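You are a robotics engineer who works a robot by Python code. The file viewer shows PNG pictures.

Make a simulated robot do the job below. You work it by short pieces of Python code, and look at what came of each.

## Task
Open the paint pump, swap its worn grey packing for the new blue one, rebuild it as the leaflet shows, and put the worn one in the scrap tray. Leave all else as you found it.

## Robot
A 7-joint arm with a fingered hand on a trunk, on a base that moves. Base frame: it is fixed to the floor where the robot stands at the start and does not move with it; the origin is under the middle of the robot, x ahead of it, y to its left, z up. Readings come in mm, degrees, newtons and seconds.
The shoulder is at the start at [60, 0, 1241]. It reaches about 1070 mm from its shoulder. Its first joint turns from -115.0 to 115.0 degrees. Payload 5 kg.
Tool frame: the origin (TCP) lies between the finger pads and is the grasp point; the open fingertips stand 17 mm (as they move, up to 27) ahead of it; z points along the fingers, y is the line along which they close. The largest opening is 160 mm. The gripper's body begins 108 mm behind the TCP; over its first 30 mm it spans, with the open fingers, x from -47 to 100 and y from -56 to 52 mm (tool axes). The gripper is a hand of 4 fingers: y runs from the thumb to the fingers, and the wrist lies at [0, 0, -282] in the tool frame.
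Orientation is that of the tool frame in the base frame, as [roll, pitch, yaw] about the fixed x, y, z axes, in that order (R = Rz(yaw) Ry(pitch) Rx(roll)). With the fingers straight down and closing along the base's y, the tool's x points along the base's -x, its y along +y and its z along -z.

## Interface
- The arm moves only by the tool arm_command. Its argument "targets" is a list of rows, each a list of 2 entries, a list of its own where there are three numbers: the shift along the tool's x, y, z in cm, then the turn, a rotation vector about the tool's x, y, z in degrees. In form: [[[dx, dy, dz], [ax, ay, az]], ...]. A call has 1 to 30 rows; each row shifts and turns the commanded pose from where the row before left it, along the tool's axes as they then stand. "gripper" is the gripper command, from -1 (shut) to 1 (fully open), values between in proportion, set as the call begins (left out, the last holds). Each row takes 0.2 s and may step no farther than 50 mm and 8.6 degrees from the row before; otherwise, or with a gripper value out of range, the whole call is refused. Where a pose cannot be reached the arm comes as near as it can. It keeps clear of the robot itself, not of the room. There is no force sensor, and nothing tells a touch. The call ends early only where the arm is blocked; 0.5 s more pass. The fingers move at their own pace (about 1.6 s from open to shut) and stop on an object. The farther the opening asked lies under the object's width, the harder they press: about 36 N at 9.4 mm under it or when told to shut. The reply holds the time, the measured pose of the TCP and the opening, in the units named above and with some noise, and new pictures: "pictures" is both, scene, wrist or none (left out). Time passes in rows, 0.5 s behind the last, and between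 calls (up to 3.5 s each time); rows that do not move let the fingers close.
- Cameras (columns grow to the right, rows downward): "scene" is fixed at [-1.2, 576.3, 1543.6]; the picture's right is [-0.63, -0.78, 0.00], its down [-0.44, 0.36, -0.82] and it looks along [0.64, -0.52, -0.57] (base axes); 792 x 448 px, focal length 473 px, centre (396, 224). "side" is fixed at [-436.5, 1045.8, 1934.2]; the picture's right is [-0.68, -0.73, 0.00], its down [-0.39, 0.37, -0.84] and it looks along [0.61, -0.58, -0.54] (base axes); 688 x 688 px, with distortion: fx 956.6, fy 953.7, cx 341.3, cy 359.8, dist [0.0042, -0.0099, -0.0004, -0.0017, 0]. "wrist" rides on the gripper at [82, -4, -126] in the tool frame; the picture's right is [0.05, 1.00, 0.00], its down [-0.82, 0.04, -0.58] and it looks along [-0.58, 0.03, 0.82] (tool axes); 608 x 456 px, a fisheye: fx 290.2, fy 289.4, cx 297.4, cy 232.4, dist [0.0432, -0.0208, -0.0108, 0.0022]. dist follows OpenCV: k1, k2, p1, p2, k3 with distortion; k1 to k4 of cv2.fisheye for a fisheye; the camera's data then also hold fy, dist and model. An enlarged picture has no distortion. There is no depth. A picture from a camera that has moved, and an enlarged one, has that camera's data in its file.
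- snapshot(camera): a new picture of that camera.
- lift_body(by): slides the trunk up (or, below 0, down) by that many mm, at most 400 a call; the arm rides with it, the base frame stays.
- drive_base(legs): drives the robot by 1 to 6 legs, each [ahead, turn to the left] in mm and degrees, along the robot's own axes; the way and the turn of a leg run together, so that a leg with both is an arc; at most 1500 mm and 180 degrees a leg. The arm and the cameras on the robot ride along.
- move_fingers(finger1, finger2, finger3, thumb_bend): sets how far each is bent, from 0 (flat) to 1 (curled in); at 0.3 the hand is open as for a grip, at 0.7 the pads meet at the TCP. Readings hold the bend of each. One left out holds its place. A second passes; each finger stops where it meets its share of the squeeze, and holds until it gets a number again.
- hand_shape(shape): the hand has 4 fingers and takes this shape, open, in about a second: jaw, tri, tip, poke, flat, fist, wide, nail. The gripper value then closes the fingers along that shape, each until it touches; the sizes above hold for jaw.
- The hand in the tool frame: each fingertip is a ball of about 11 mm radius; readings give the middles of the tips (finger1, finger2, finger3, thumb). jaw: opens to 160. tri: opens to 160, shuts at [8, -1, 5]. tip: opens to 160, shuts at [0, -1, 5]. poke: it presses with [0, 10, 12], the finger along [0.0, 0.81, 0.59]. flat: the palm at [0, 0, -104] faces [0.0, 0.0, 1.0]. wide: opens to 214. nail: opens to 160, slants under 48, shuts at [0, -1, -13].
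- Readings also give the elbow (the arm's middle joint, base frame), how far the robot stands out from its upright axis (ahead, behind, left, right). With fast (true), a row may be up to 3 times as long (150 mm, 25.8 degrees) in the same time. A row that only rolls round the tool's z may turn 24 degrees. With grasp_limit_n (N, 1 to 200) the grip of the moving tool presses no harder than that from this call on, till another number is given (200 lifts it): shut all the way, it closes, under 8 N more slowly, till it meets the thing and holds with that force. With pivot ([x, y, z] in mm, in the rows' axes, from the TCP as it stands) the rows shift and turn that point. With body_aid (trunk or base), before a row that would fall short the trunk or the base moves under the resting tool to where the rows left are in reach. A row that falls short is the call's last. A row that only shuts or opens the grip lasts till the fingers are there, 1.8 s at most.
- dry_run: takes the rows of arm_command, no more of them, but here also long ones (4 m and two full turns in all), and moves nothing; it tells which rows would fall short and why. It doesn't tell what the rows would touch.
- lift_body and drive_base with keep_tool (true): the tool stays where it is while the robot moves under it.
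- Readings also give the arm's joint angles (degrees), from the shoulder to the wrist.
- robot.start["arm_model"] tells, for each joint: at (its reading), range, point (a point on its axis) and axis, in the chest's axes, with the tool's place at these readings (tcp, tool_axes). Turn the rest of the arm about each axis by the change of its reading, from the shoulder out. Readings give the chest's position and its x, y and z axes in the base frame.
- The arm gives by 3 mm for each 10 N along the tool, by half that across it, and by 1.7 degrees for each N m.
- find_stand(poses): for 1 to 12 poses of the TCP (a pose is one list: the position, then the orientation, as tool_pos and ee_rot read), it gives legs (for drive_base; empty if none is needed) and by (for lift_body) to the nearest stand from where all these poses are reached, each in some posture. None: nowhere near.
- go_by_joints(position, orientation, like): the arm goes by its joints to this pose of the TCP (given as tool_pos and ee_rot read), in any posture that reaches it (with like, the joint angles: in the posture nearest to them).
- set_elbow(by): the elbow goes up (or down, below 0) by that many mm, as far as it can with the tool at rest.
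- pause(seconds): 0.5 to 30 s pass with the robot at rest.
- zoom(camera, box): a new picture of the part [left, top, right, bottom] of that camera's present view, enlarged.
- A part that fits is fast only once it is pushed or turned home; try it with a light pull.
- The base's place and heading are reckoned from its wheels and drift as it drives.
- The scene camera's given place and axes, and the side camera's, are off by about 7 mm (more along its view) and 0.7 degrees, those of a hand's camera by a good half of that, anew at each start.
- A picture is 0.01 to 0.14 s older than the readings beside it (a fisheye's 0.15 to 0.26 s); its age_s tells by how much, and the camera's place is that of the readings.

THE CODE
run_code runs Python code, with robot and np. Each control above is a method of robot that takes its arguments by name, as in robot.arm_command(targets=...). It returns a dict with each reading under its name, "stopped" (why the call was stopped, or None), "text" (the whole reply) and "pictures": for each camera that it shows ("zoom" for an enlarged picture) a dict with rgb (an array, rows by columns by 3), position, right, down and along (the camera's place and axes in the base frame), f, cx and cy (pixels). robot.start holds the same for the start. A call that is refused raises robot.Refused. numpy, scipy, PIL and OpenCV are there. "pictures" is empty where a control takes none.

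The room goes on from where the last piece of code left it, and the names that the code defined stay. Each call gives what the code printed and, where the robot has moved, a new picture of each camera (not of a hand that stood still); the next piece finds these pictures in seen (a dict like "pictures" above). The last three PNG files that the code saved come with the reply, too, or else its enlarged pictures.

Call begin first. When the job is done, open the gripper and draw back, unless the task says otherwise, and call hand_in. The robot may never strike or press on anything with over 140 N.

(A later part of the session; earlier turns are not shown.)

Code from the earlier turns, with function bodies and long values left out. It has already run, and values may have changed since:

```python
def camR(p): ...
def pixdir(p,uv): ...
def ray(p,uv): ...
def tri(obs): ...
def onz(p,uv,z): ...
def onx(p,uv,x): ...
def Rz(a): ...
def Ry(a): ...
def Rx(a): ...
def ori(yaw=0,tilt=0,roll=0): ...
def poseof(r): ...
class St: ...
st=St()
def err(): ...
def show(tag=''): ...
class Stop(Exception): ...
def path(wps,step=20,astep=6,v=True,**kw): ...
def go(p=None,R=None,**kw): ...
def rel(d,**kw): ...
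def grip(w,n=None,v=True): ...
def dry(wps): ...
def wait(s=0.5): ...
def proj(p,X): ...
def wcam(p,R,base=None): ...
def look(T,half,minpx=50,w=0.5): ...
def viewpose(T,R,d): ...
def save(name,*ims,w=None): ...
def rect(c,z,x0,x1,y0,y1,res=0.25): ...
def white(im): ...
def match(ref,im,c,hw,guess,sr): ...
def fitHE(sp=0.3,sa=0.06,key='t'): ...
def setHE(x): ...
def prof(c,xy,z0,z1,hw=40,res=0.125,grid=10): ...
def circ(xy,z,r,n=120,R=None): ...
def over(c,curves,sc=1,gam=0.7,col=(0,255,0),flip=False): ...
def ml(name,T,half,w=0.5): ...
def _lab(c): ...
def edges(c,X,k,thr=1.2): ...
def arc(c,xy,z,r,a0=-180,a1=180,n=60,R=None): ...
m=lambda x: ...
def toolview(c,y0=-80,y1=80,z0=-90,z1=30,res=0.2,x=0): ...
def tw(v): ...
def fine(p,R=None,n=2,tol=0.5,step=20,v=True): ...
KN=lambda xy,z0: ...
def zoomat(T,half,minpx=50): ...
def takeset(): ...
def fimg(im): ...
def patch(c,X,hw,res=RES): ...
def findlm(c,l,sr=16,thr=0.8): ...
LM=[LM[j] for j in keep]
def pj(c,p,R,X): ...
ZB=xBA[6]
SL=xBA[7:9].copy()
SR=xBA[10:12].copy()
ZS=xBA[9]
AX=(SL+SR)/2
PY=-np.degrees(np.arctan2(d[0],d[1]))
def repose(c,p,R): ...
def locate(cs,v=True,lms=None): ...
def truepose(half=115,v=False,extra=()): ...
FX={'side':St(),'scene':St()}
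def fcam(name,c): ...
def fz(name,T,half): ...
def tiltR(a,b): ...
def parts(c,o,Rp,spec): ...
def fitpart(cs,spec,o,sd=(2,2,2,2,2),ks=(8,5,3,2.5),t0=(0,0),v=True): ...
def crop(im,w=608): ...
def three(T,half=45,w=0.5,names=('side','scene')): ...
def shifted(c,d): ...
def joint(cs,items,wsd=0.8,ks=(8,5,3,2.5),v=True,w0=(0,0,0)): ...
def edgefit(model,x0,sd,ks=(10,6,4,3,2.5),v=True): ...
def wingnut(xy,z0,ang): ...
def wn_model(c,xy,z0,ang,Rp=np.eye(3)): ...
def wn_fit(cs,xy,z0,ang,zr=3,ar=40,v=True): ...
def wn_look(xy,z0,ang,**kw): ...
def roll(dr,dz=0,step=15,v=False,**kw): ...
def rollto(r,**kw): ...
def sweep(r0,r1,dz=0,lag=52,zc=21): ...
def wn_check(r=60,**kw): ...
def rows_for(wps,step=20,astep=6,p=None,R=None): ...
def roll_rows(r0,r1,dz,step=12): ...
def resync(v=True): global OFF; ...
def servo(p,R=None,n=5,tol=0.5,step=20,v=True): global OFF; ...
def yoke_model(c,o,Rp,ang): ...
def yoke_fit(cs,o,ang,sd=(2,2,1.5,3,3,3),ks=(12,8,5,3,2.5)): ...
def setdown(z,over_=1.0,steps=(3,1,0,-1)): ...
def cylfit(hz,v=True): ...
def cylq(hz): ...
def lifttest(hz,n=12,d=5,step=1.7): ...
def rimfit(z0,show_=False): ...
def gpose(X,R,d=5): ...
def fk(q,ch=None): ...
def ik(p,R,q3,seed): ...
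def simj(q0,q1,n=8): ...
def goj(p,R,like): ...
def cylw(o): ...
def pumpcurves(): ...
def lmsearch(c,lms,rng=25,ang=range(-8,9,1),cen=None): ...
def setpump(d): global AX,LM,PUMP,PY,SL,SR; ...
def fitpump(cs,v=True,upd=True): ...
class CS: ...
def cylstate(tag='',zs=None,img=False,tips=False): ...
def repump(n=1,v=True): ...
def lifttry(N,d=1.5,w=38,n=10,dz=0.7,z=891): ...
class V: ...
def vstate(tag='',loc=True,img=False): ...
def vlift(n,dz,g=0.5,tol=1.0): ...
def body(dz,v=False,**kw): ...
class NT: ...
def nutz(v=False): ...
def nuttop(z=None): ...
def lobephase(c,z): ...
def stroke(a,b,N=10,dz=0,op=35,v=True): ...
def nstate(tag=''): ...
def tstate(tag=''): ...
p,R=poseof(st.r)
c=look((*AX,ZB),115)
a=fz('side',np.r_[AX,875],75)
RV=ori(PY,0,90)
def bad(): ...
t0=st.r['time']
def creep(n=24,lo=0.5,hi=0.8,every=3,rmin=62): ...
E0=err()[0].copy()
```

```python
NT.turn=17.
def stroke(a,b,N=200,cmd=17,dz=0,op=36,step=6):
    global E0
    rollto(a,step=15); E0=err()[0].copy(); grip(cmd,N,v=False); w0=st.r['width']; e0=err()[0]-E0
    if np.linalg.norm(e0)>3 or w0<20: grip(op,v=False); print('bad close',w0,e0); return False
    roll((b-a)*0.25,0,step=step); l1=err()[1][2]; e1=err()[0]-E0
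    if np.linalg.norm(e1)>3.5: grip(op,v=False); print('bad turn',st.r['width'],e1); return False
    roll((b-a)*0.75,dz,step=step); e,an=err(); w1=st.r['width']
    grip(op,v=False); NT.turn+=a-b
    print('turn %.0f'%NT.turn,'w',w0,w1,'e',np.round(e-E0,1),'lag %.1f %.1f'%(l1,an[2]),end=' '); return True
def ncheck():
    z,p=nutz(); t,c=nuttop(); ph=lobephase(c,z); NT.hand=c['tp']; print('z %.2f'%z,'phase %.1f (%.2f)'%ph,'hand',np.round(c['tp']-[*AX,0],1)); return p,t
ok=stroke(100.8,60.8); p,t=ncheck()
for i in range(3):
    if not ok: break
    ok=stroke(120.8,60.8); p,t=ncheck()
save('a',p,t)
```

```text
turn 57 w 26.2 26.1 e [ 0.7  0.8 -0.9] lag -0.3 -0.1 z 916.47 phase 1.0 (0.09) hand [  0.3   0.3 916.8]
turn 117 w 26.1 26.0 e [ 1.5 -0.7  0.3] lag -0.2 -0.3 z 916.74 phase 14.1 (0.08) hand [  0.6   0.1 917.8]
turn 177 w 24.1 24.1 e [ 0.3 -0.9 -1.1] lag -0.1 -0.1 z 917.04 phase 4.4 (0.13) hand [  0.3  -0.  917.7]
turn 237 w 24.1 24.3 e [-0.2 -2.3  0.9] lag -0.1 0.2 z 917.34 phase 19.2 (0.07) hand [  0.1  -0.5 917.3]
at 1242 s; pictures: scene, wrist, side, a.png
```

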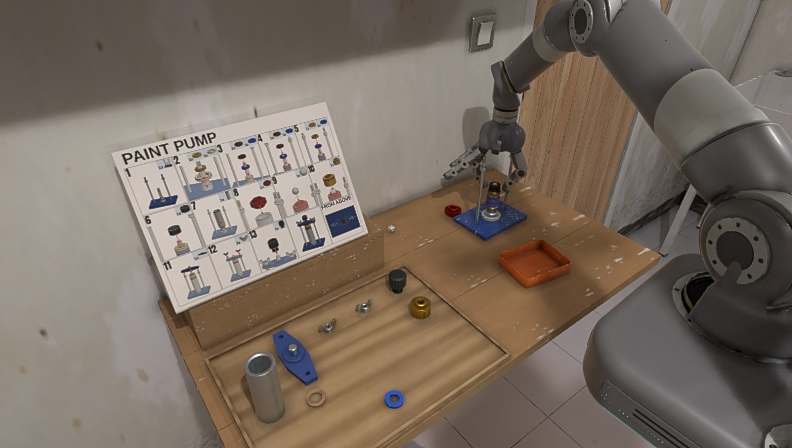

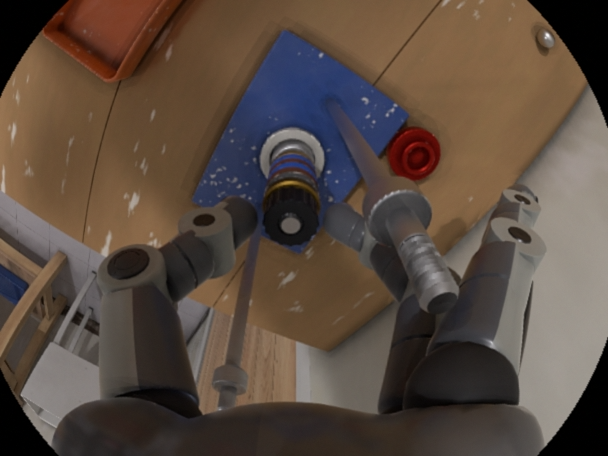

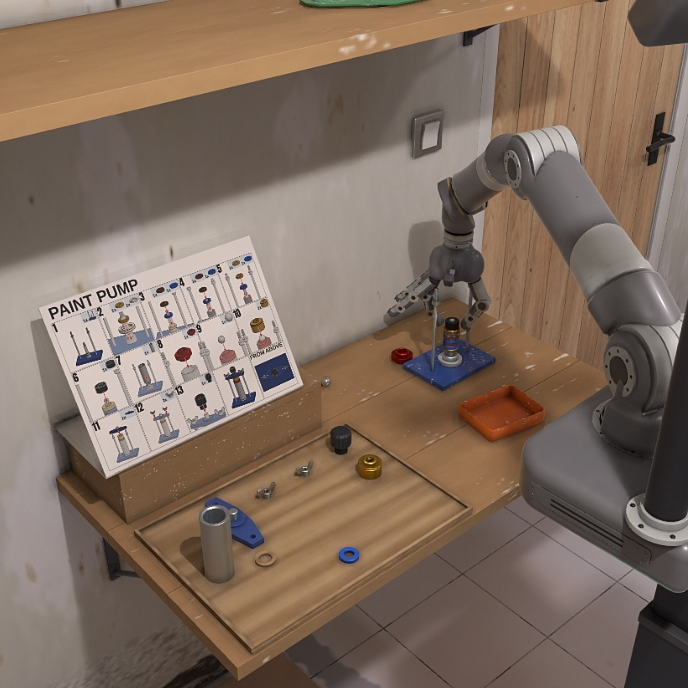

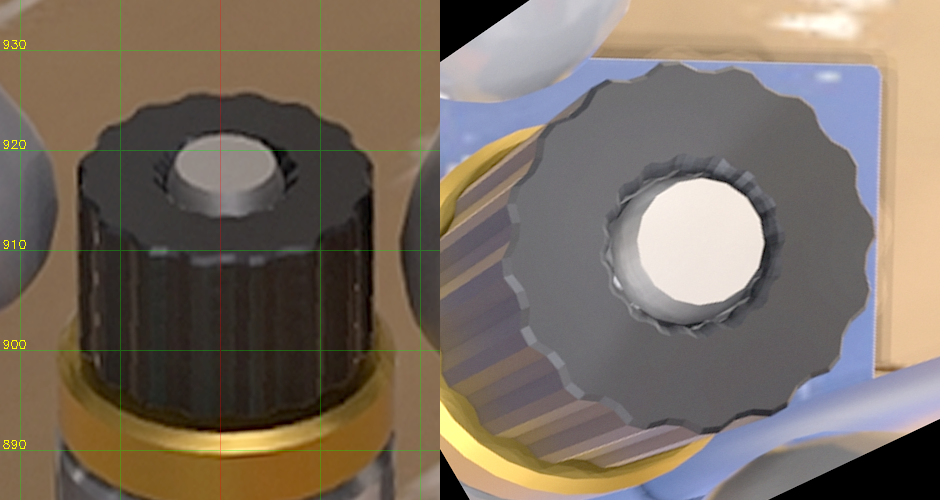

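```python
def recentre(zt):
    d=np.r_[AX,zt]-NT.hand; d=np.where(np.abs(d)>0.5,d*0.6,0); 
    if np.any(d): rel(np.clip(d,-1,1),v=False)
zs=[NT.z]
for i in range(10):
    recentre(max(917.3,NT.z-2))
    ok=stroke(120.8,60.8,cmd=19,dz=0.3); p,t=ncheck(); zs.append(NT.z)
    if not ok or (len(zs)>2 and zs[-1]-zs[-3]<0.2): break
save('a',p,t)
```

```text
turn 297 w 27.3 27.5 e [-0.4 -1.7 -1.2] lag 0.1 0.1 z 917.64 phase 14.8 (0.11) hand [ -0.5  -0.1 917.4]
turn 357 w 25.3 25.3 e [-0.9 -1.3  0.1] lag -0.0 -0.1 z 917.91 phase 5.1 (0.12) hand [  0.   -0.2 918. ]
turn 417 w 23.0 23.0 e [ 0.2 -0.3 -0.5] lag 0.1 -0.1 z 918.21 phase 19.3 (0.12) hand [ -0.    0.7 917.4]
turn 477 w 24.7 24.4 e [0.8 0.7 0.4] lag 0.1 -0.1 z 918.48 phase 12.5 (0.09) hand [  0.9  -0.6 918.3]
turn 537 w 25.0 24.2 e [ 2.4 -0.2  0.2] lag 0.1 0.2 z 918.77 phase 4.0 (0.13) hand [  0.1  -0.2 917.7]
bad close 26.1 [-1.  -0.8 -3.3]
z 918.80 phase 18.8 (0.09) hand [  0.5  -0.4 918.1]
at 1290 s; pictures: scene, wrist, side, a.png
```

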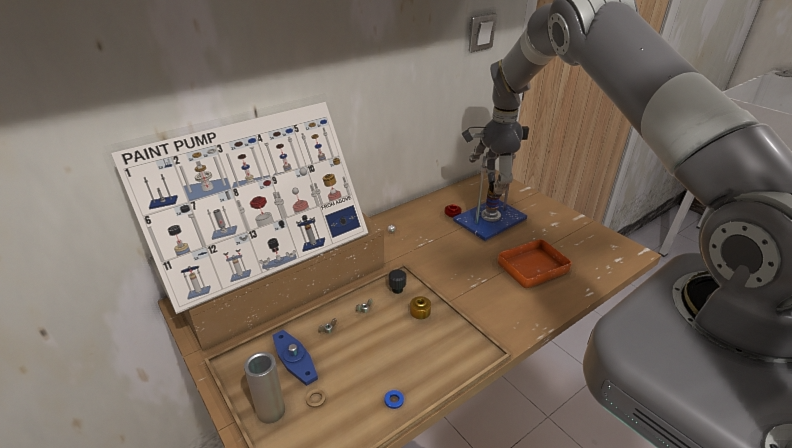

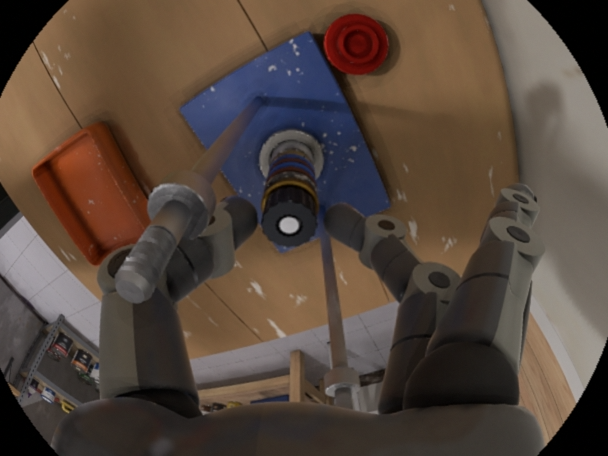

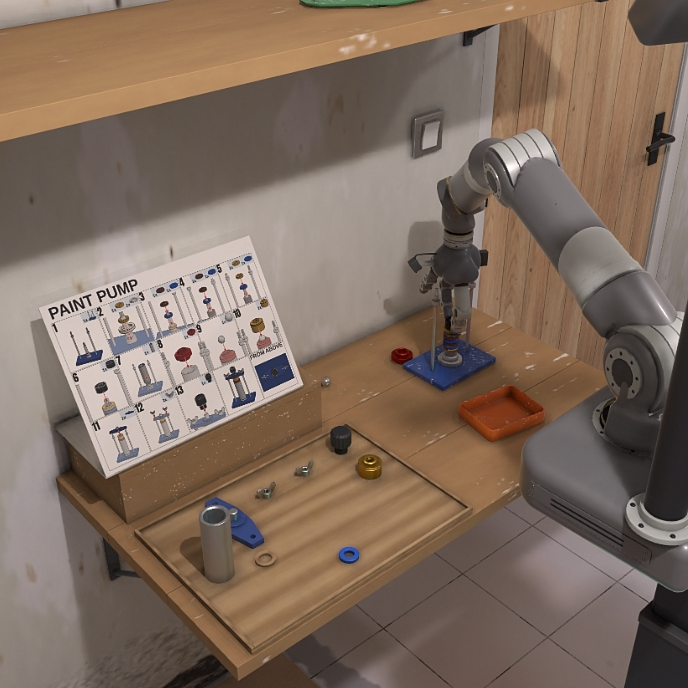

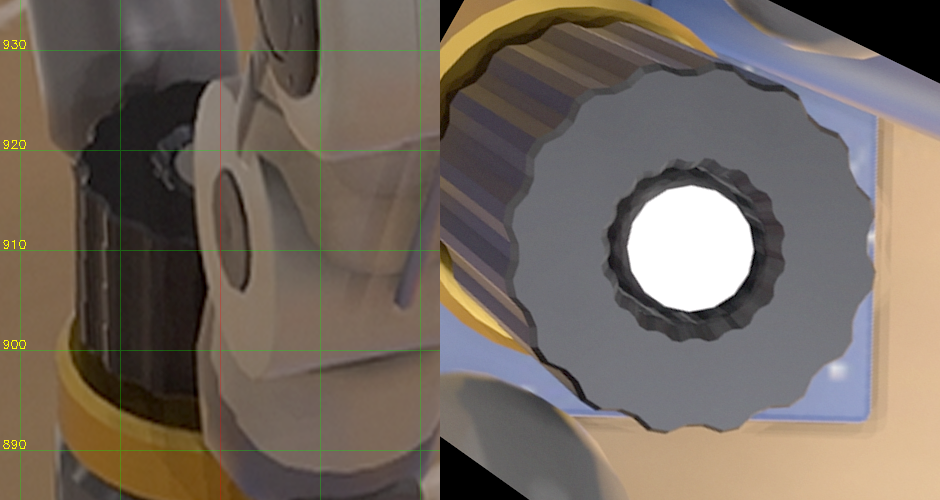

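```python
def isbad(e,w): return e[2]>4 or np.hypot(*e[:2])>4.5 or w<20.3
def stroke(a,b,N=200,cmd=19,dz=0,op=36,step=6):
    global E0
    rollto(a,step=15); E0=err()[0].copy(); grip(cmd,N,v=False); w0=st.r['width']; e0=err()[0]-E0
    if isbad(e0,w0): grip(op,v=False); print('bad close',w0,e0); return False
    roll((b-a)*0.25,0,step=step); l1=err()[1][2]; e1=err()[0]-E0
    if isbad(e1,st.r['width']): print('bad turn',st.r['width'],e1); grip(op,v=False); return False
    roll((b-a)*0.75,dz,step=step); e,an=err(); w1=st.r['width']
    grip(op,v=False); NT.turn+=a-b
    print('turn %.0f'%NT.turn,'w',w0,w1,'e',np.round(e-E0,1),'lag %.1f %.1f'%(l1,an[2]),end=' '); return True
zs=[NT.z]
for i in range(16):
    recentre(max(917.3,NT.z-2))
    ok=stroke(120.8,60.8,cmd=19,dz=0.3); p,t=ncheck(); zs.append(NT.z)
    if not ok or (len(zs)>2 and zs[-1]-zs[-3]<0.2) or abs(zs[-1]-zs[-2])>0.6: break
save('a',p,t)
```

```text
turn 597 w 26.1 24.7 e [ 0.8 -0.1 -0.8] lag 0.2 -0.0 z 919.06 phase 18.8 (0.12) hand [ -0.8  -0.5 917.7]
turn 657 w 27.5 27.5 e [-1.3 -0.6 -1.8] lag -0.1 -0.1 z 919.36 phase 12.9 (0.13) hand [  0.   -0.3 918.1]
turn 717 w 25.8 25.3 e [-0.1 -0.1 -0.2] lag 0.1 0.2 z 919.66 phase 4.0 (0.14) hand [  0.2   0.3 918.2]
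turn 777 w 26.0 25.1 e [ 1.5 -0.7 -1. ] lag 0.1 -0.2 z 919.93 phase 18.4 (0.12) hand [ -0.5   0.5 918.8]
turn 837 w 27.0 26.8 e [1.  0.8 1.8] lag -0.1 -0.0 z 920.23 phase 11.3 (0.13) hand [  0.   -0.2 917.2]
turn 897 w 25.7 25.6 e [-0.1  2.4 -2.2] lag -0.2 -0.1 z 920.53 phase 2.6 (0.14) hand [ -0.3   0.5 917.8]
turn 957 w 25.5 24.6 e [-1.3  0.3 -0.8] lag -0.0 0.2 z 920.82 phase 17.6 (0.12) hand [  0.4   0.1 919.2]
turn 1017 w 26.8 27.2 e [-1.8  0.  -0.2] lag -0.0 -0.0 z 921.12 phase 8.9 (0.13) hand [  0.4   0.5 919.6]
turn 1077 w 24.7 24.1 e [ 1.2 -0.5 -0.2] lag 0.1 0.1 z 921.39 phase 1.2 (0.15) hand [  0.5  -0.5 919.5]
turn 1137 w 25.6 24.5 e [ 1.   1.4 -1.3] lag -0.0 -0.0 z 921.69 phase 15.6 (0.12) hand [  0.6   0.2 919.4]
turn 1197 w 24.2 24.4 e [-0.7 -0.4  0.2] lag -0.1 -0.2 z 921.99 phase 6.2 (0.12) hand [ -0.4   0.2 920.3]
turn 1257 w 24.5 24.5 e [-0.2 -0.8 -2.4] lag -0.0 0.1 z 922.25 phase 18.5 (0.12) hand [ -0.9   0.2 920.5]
turn 1317 w 26.2 26.1 e [ 0.4  0.7 -0.2] lag -0.0 0.3 z 922.55 phase 15.1 (0.12) hand [  0.1   0.4 920.2]
turn 1377 w 26.7 26.7 e [ 0.4 -0.7  0.1] lag -0.2 0.2 z 922.83 phase 4.1 (0.14) hand [  0.6   0.5 921.1]
turn 1437 w 26.5 26.0 e [-0.4  1.6 -0.5] lag -0.1 -0.0 z 923.14 phase 17.3 (0.13) hand [  0.8  -0.5 921.3]
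turn 1497 w 26.6 26.5 e [-0.6  0.4  0.1] lag -0.0 0.1 z 923.18 phase 13.1 (0.13) hand [ -0.7  -0.6 921.8]
at 1424 s; pictures: scene, wrist, side, a.png
```

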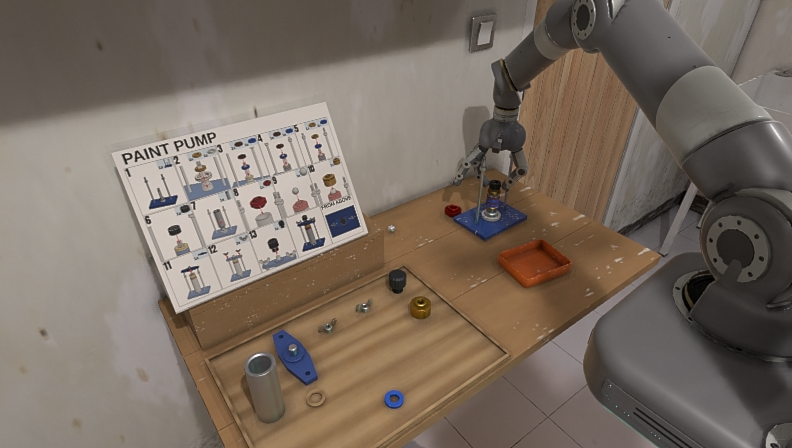

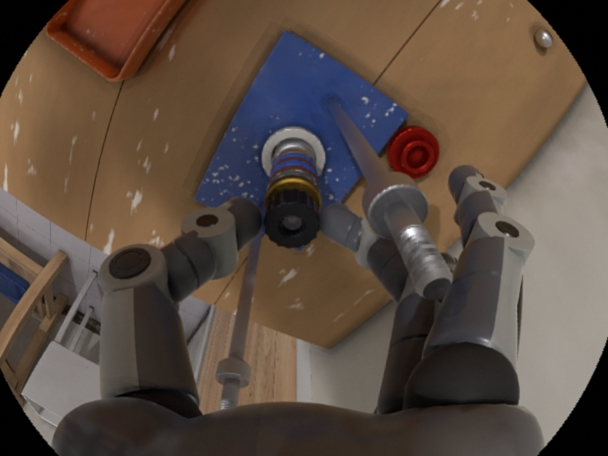

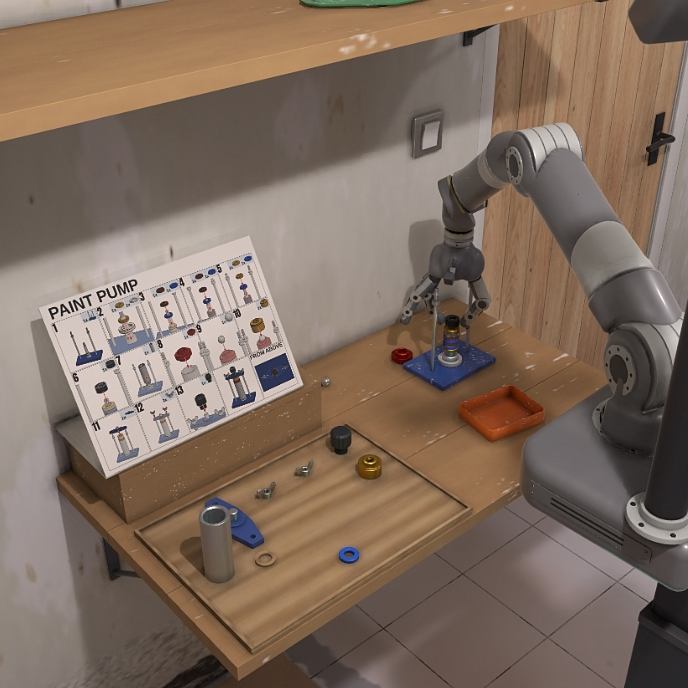

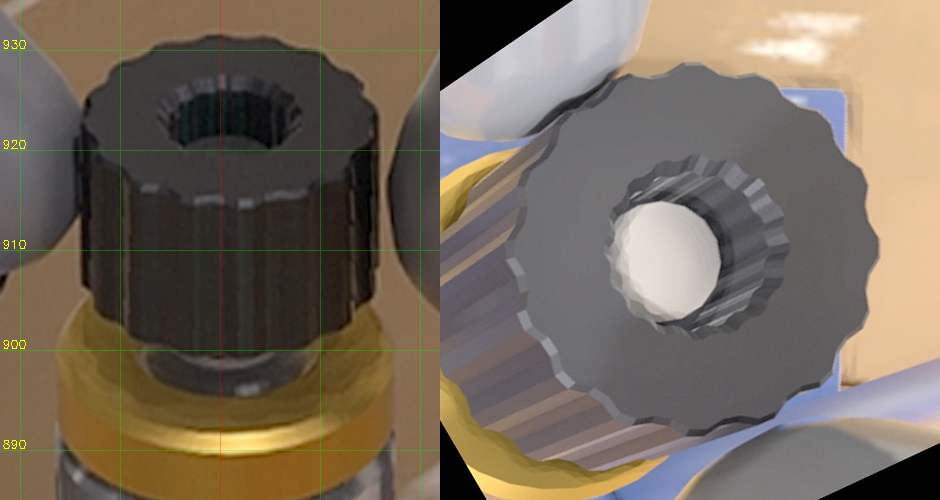

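```python
print(st.r['width']); grip(42); rollto(90); rel((0,0,50),step=8,v=False); go((*AX,1060),step=15,v=False)
TP=np.array([560.,-120,900]); go((TP[0],TP[1],1060),step=25,v=False); go(TP,step=25,v=False)
cam=fcam('side',FX['side'].base); d=TP[:2]-cam['position'][:2]; az=np.degrees(np.arctan2(d[1],d[0])); print('view az',az)
r_face=90-((az+90)-PY); print(r_face); rollto(r_face)
st.r=robot.hand_shape(shape='nail'); out=[]
for w in (50,40,32,24):
    grip(w,200,v=False); wait(0.8); p,R=poseof(st.r); print(w,st.r['width'],st.r['fingertips'])
    out.append(prof(fz('side',p+[0,0,20],60),p[:2],p[2]-15,p[2]+65,hw=70,res=0.15))
    print('tcp z',p[2])
save('a',out[0],out[1]); save('b',out[2],out[3])
```

```text
34.8
grip 42 -> 41.5 [[-0.6, 30.9, 7.1], [0.2, -33.2, 4.4]] [-0.15  0.5   1.17]
view az -49.553621039793754
48.140659284067375
50 49.6 [[29.8, 125.5, -14.6], [0.5, 34.4, -9.8], [-30.3, 114.5, -7.0], [-0.1, -37.4, -13.0]]
tcp z 901.8
40 39.1 [[29.8, 125.5, -14.6], [-0.1, 30.0, -12.2], [-29.8, 121.7, -13.2], [-0.5, -33.0, -13.7]]
tcp z 901.8
32 30.9 [[30.4, 125.1, -15.4], [-0.1, 26.4, -11.1], [-29.7, 124.6, -15.5], [-0.4, -28.7, -13.9]]
tcp z 901.8
24 23.1 [[30.7, 123.3, -12.3], [-0.6, 22.6, -12.6], [-30.5, 124.3, -14.8], [1.2, -25.3, -14.1]]
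tcp z 901.8
at 1444 s; pictures: scene, wrist, side, a.png, b.png
```

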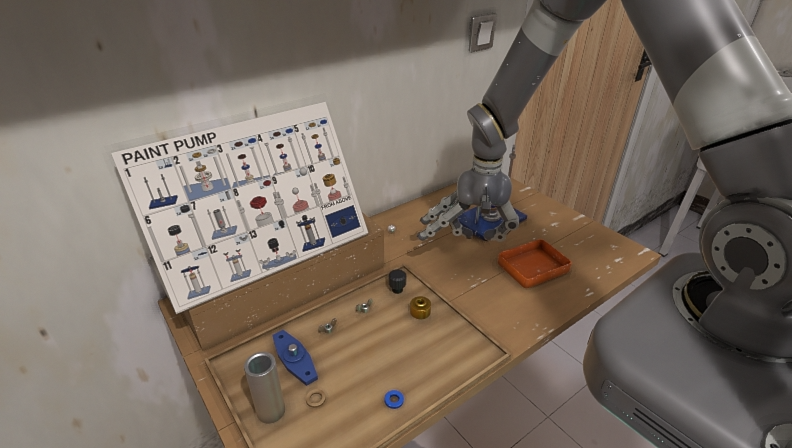

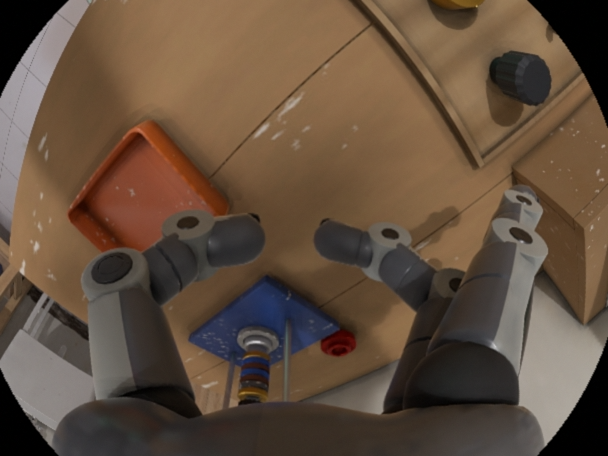

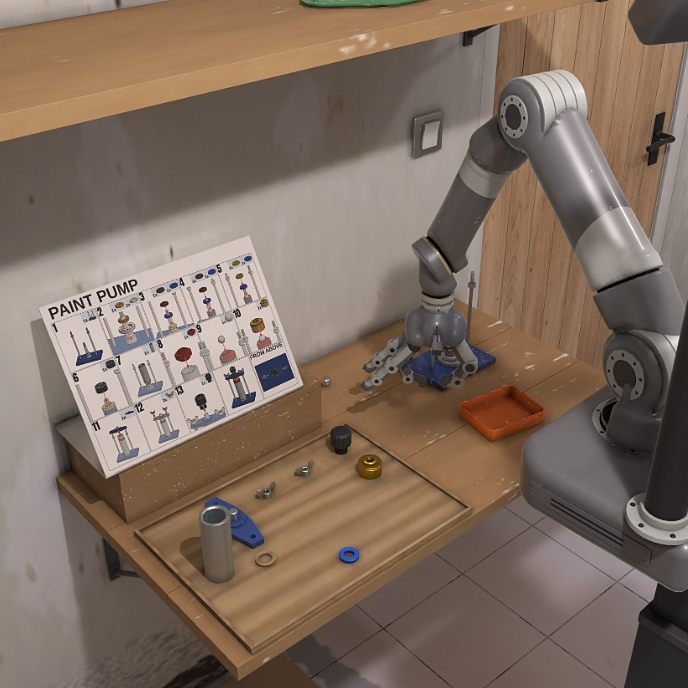

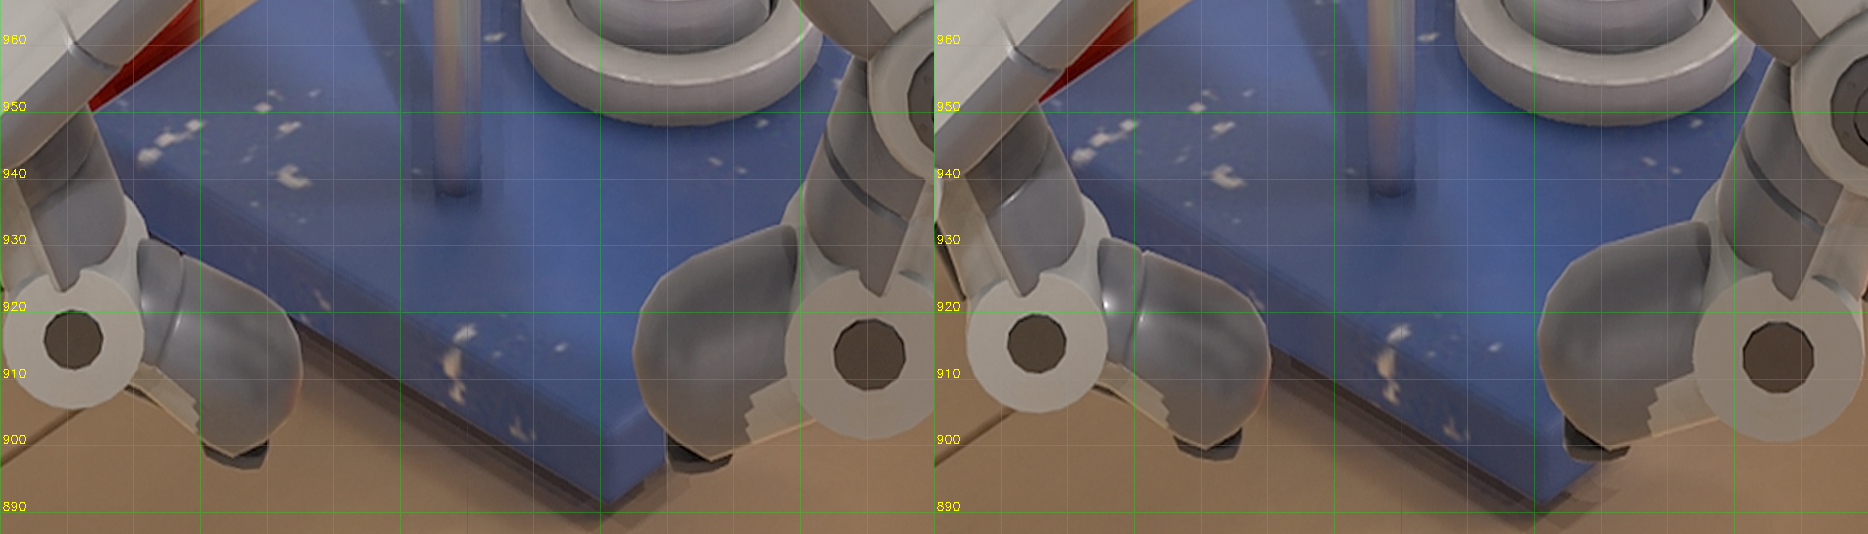

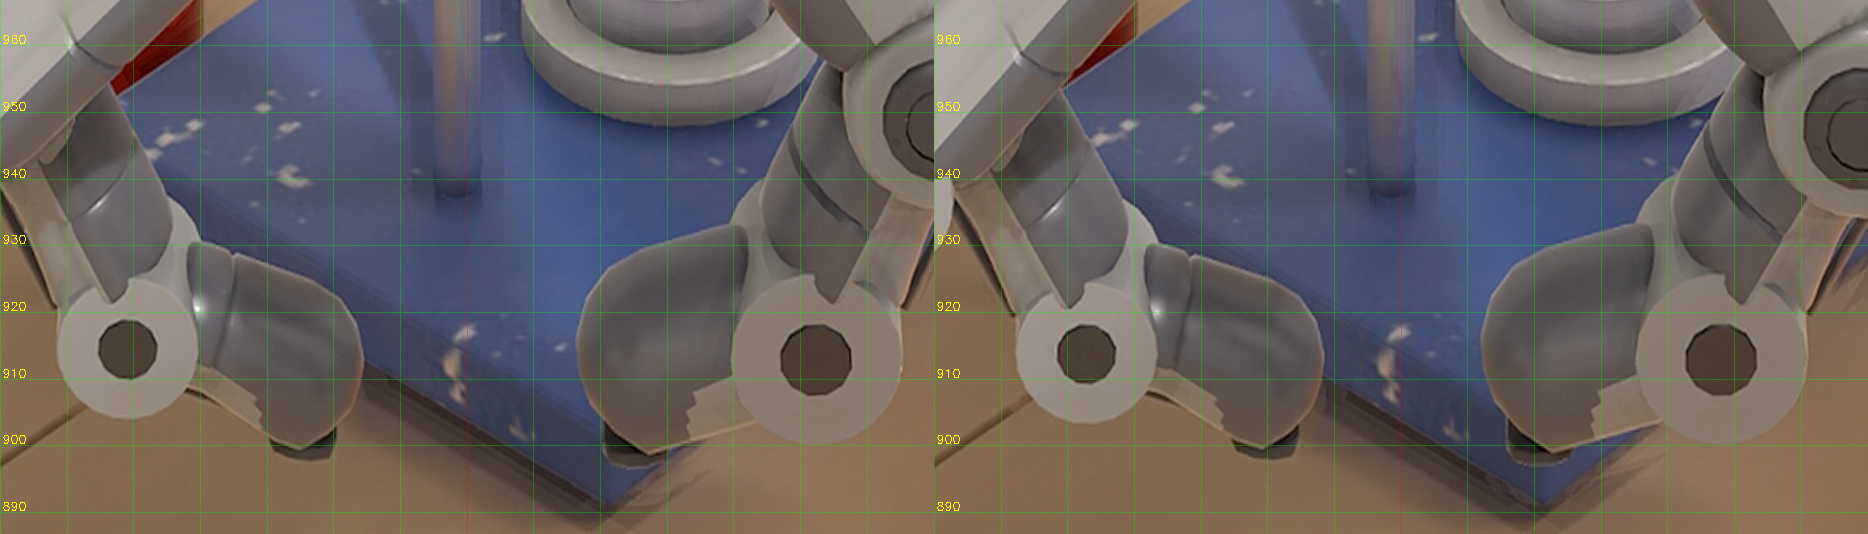

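```python
grip(48); go((TP[0],TP[1],1050),step=25,v=False); rollto(90); RV=ori(PY,0,90); go((*AX,1050),RV,step=25,v=False)
servo((*AX,960),RV,step=12); q,Q,cs=servo((*AX,912),RV,step=8)
e0=(q-st.p)[2]
for i in range(7):
    rel((0,0,-2),v=False); q,Q,cs=truepose(); print('down',np.round(q-[*AX,0],1),np.round(q-st.p,1),np.round(err()[1],2))
    if (q-st.p)[2]>e0+2: break
a=fz('side',np.r_[AX,1000],85); b=fz('scene',np.r_[AX,1000],85); w=look((*SL,ZS),30,w=0)
save('a',a,crop(b['rgb']),w)
```

```text
grip 48 -> 48.0 [[-0.3, 34.1, -12.4], [0.3, -35.6, -14.6]] [ 0.3  -1.11  1.77]
servo err [-0.23 -0.   -0.06] OFF [0.02 0.24 1.51] it 0
servo err [ 0.36  0.02 -0.34] OFF [0.21 0.26 1.32] it 0
down [  0.5   0.  910. ] [0.6 0.3 1.4] [-0.   -0.    0.02]
down [  0.6  -0.1 907.9] [0.7 0.2 1.3] [-0.   -0.    0.02]
down [  0.7  -0.1 905.8] [0.7 0.1 1.2] [-0.   -0.    0.02]
down [  0.8  -0.2 903.9] [0.9 0.1 1.4] [-0.   -0.    0.02]
down [  0.2   0.5 901.8] [0.2 0.7 1.3] [-0.   -0.    0.02]
down [  0.9   1.1 900. ] [0.9 1.4 1.5] [-0.   -0.    0.02]
down [  0.7   0.7 898.2] [0.7 0.9 1.7] [-0.   -0.    0.02]
at 1462 s; pictures: scene, wrist, side, a.png
```

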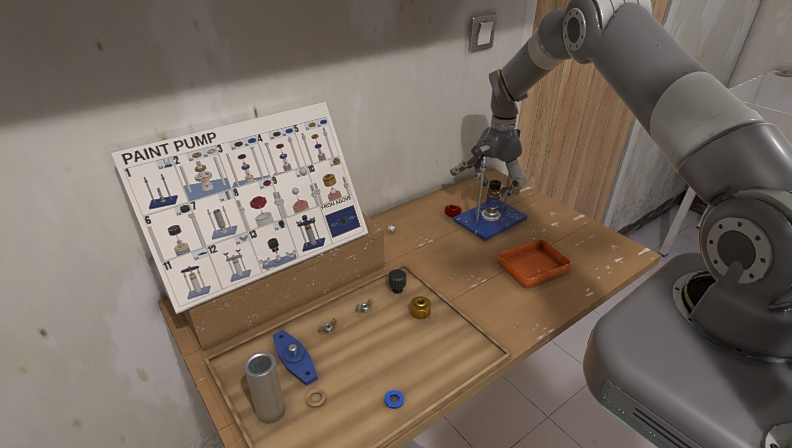

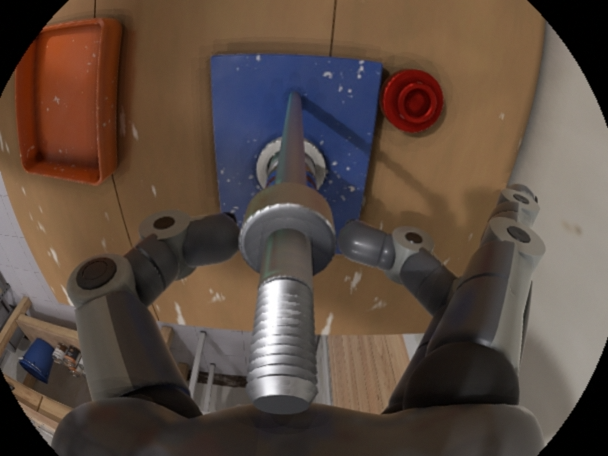

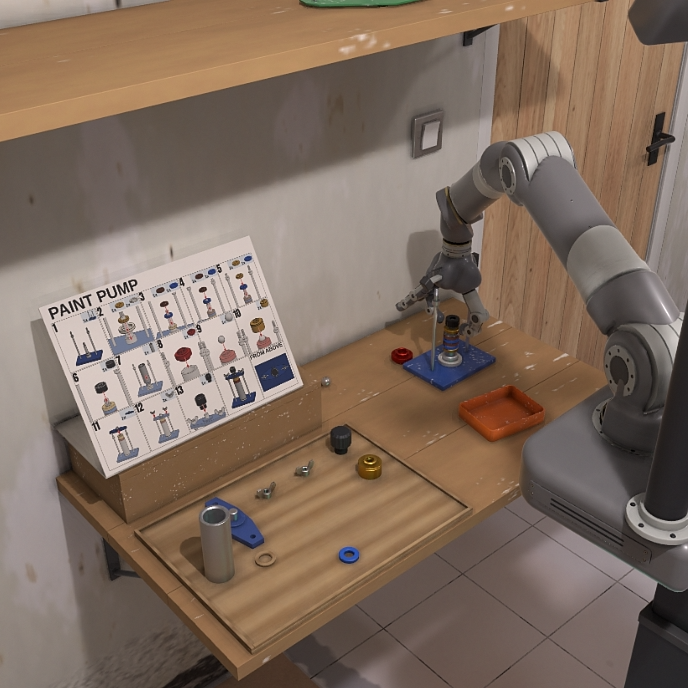

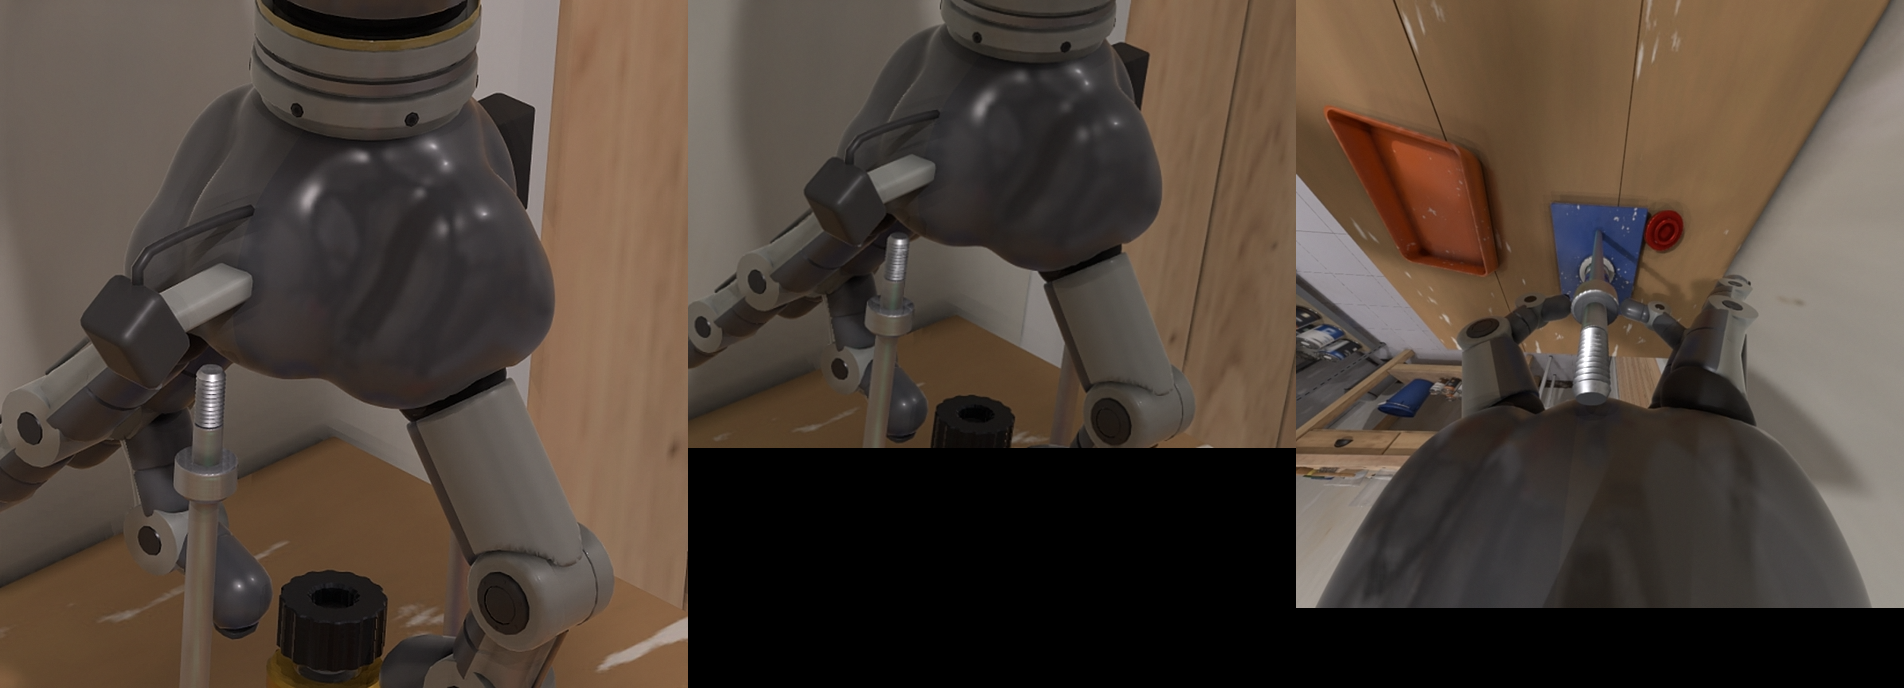

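```python
servo((*AX,906.5),RV,step=4,tol=0.45)
grip(36,5,v=False); grip(15,5); wait(0.5); print(st.r['width'],err()[0])
for dz in (2,3):
    body(dz); z,p=nutz(); print('nut z',z,st.r['width'])
a=prof(fz('side',np.r_[AX,915],50),AX,875,955,hw=45,res=0.125)
save('a',a)
```

```text
servo err [-0.6  -0.04  0.28] OFF [0.03 0.33 1.53] it 5
grip 15 -> 27.6 [[-0.3, 23.7, -11.7], [0.0, -26.3, -13.2]] [0.51 0.94 2.07]
27.0 [-0.09  0.84  1.07]
nut z 924.4537398198006 26.6
nut z 926.3466409848645 25.4
at 1472 s; pictures: scene, wrist, side, a.png
```

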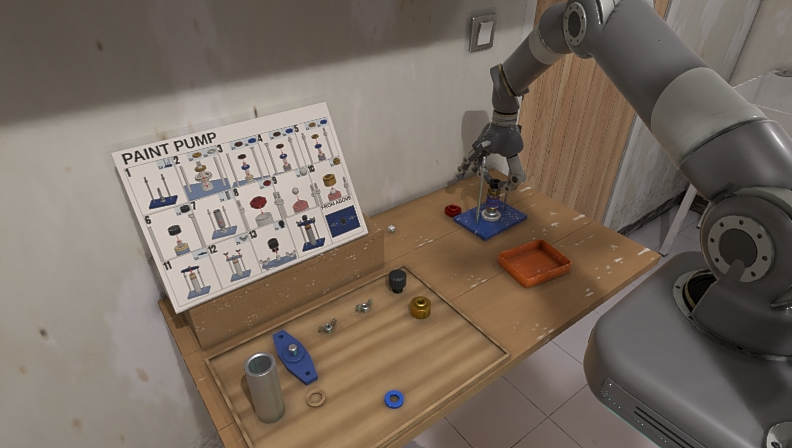

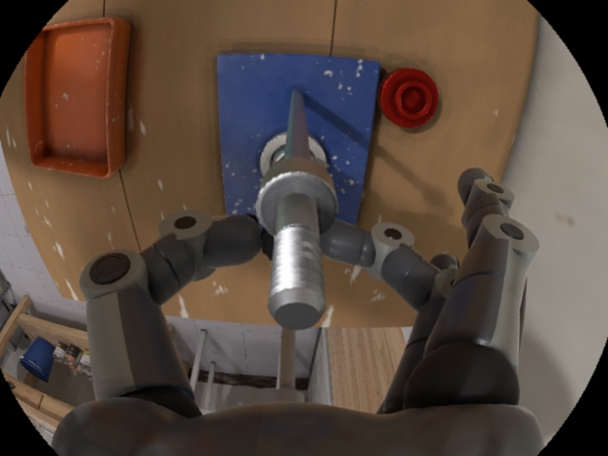

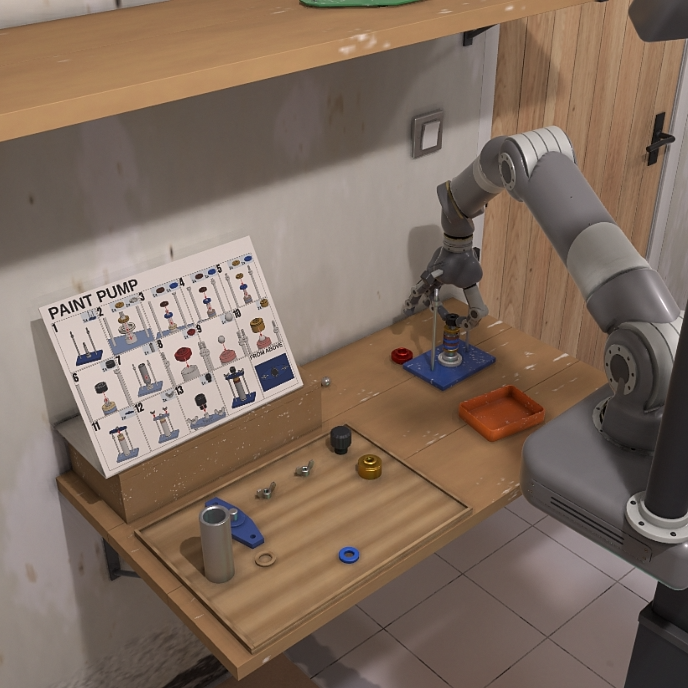

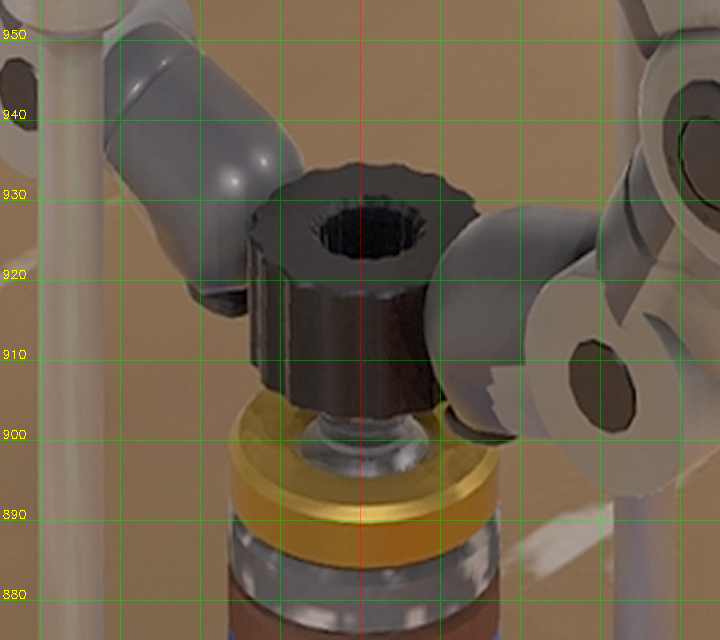

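```python
body(18); print(st.r['width'])
NUT=[('c',16,14.5),('c',16,7.3),('f',0.3,14.7,50)]
def heldfit(spec,z0,half=28,sd=(2,2,3,4,4),fixed=True,v=True,loc=True):
    "pose of a held round part (origin at its bottom); z0 = expected bottom along tool z"
    if loc: q,Q,cs=truepose(extra=[(tw((0,0,z0-8)),half)]); cs=[cs[1]]
    else: cs=[look(tw((0,0,z0-8)),half,minpx=40)]; q,Q=cs[0]['tp'],cs[0]['tR']
    o=q+Q@[0,0,z0]
    if fixed: cs+=[fz('side',o+[0,0,6],half+8),fz('scene',o+[0,0,6],half+8)]
    w0,ys,ims=joint(cs,[(spec,o,sd)],wsd=0.3 if loc else 1.0,ks=(16,10,6,4,3),v=False); y=ys[0]
    it=Q.T@(y[:3]-q-w0)
    if v: print('part',np.round(y,1),'in tool',np.round(it,1),'wrist off',np.round(w0,1),'w',st.r['width'])
    return y,it,ims
a=prof(fz('side',np.r_[AX,930],50),AX,885,965,hw=45,res=0.125)
save('a',a,look(tw((0,0,-8)),30))
```

```text
25.4
at 1473 s; pictures: scene, wrist, side, a.png
```

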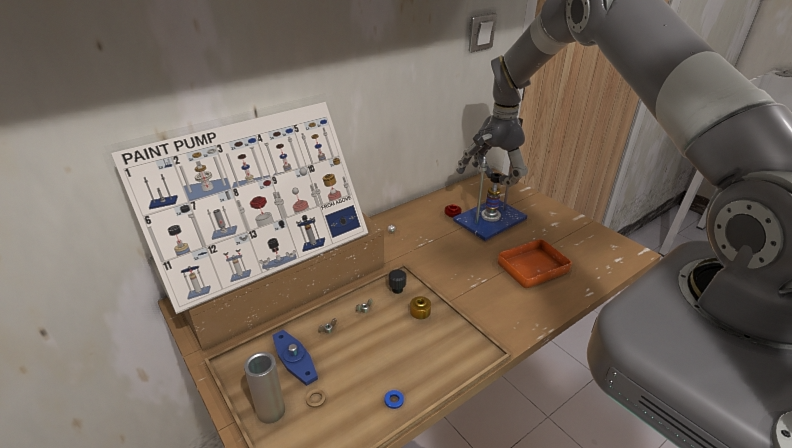

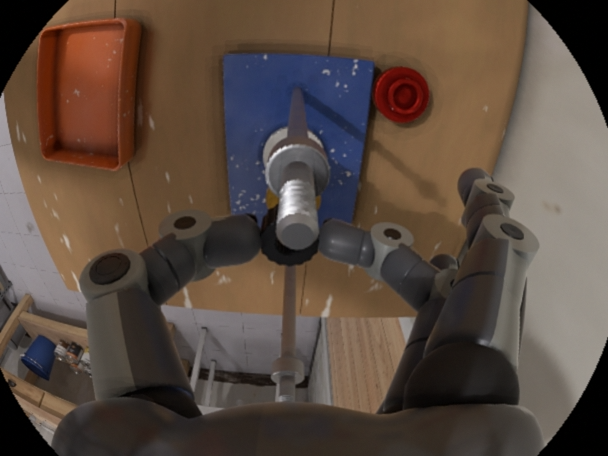

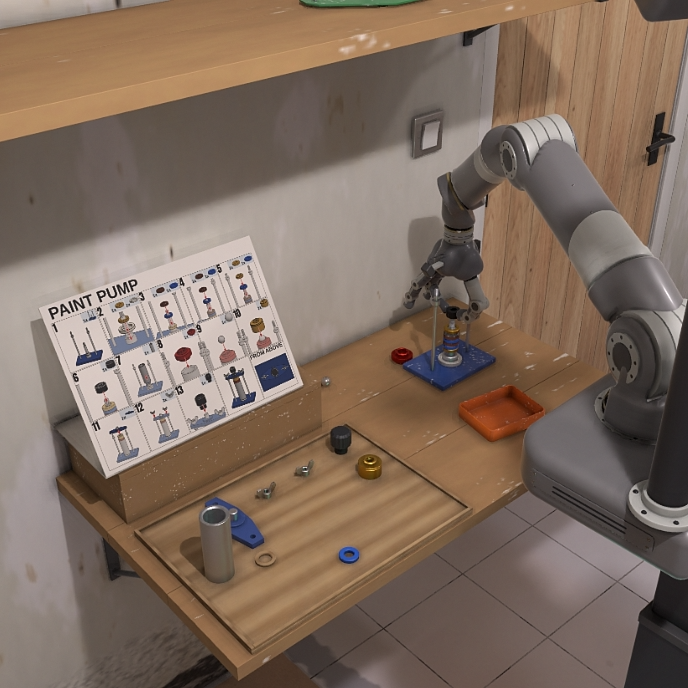

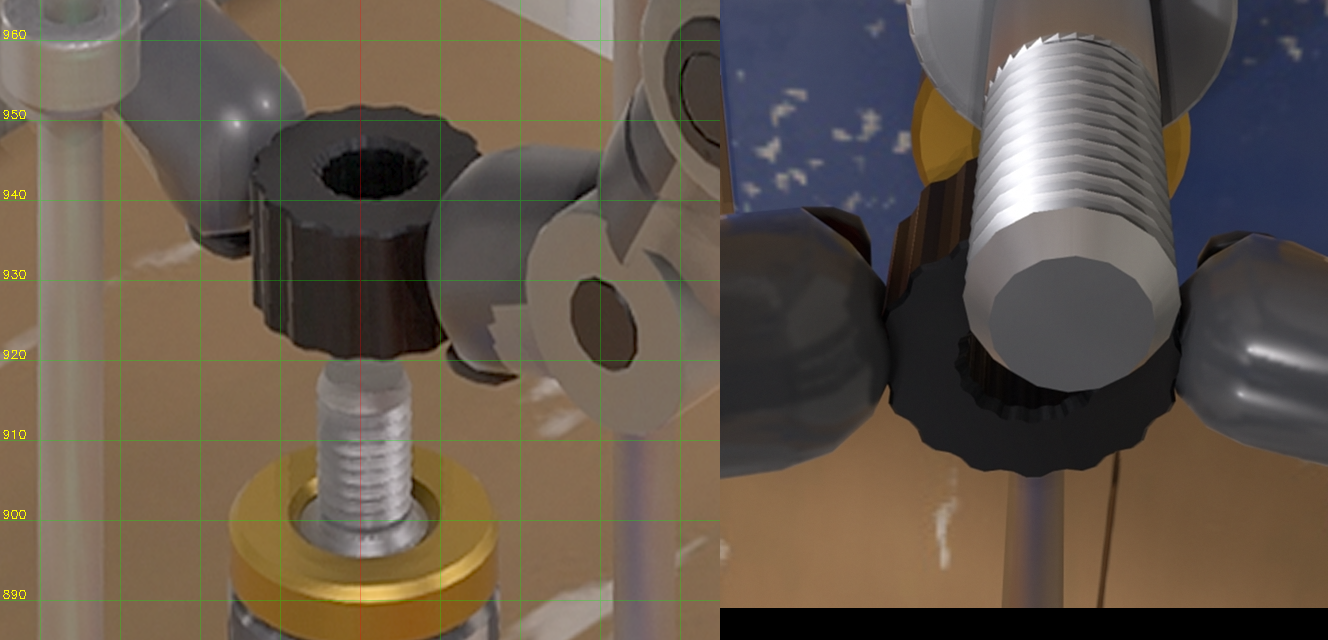

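```python
print(st.r['fingertips'])
go((AX[0],AX[1],1040),step=15,v=False); y,it,ims=heldfit(NUT,1.5)
NP=np.array([420.,50.])
path([((600,-250,1040),None),((*NP,900),None)],step=25); body(-23)
print(st.r['fingertips'],st.r['width'])
y,it,ims2=heldfit(NUT,it[2],loc=False)
save('a',*ims); save('b',*ims2)
```

```text
[[29.9, 100.2, 1.7], [-0.2, 23.2, -11.4], [-30.1, 100.2, 2.0], [0.0, -26.3, -13.2]]
part [ 682.5 -319.6 1041.1    0.6    1.4] in tool [-0.7 -0.4 -0.1] wrist off [-0.1 -0.  -0. ] w 25.4
 pos [419.   49.9 901.6] e [-1.04 -0.08  1.57] a [0.1  0.1  0.02] w 25.4 q [-12, 34, -4, 135, 10, 13, -6] elb [304, 47, 1562] 
[[29.9, 100.2, 1.7], [-0.2, 23.2, -11.4], [-30.1, 100.2, 2.0], [0.0, -26.3, -13.2]] 25.4
part [417.7  50.9 878.9   0.7   2.2] in tool [-0.1 -0.7 -0.7] wrist off [1.5 0.1 0.2] w 25.4
at 1482 s; pictures: scene, wrist, side, a.png, b.png
```

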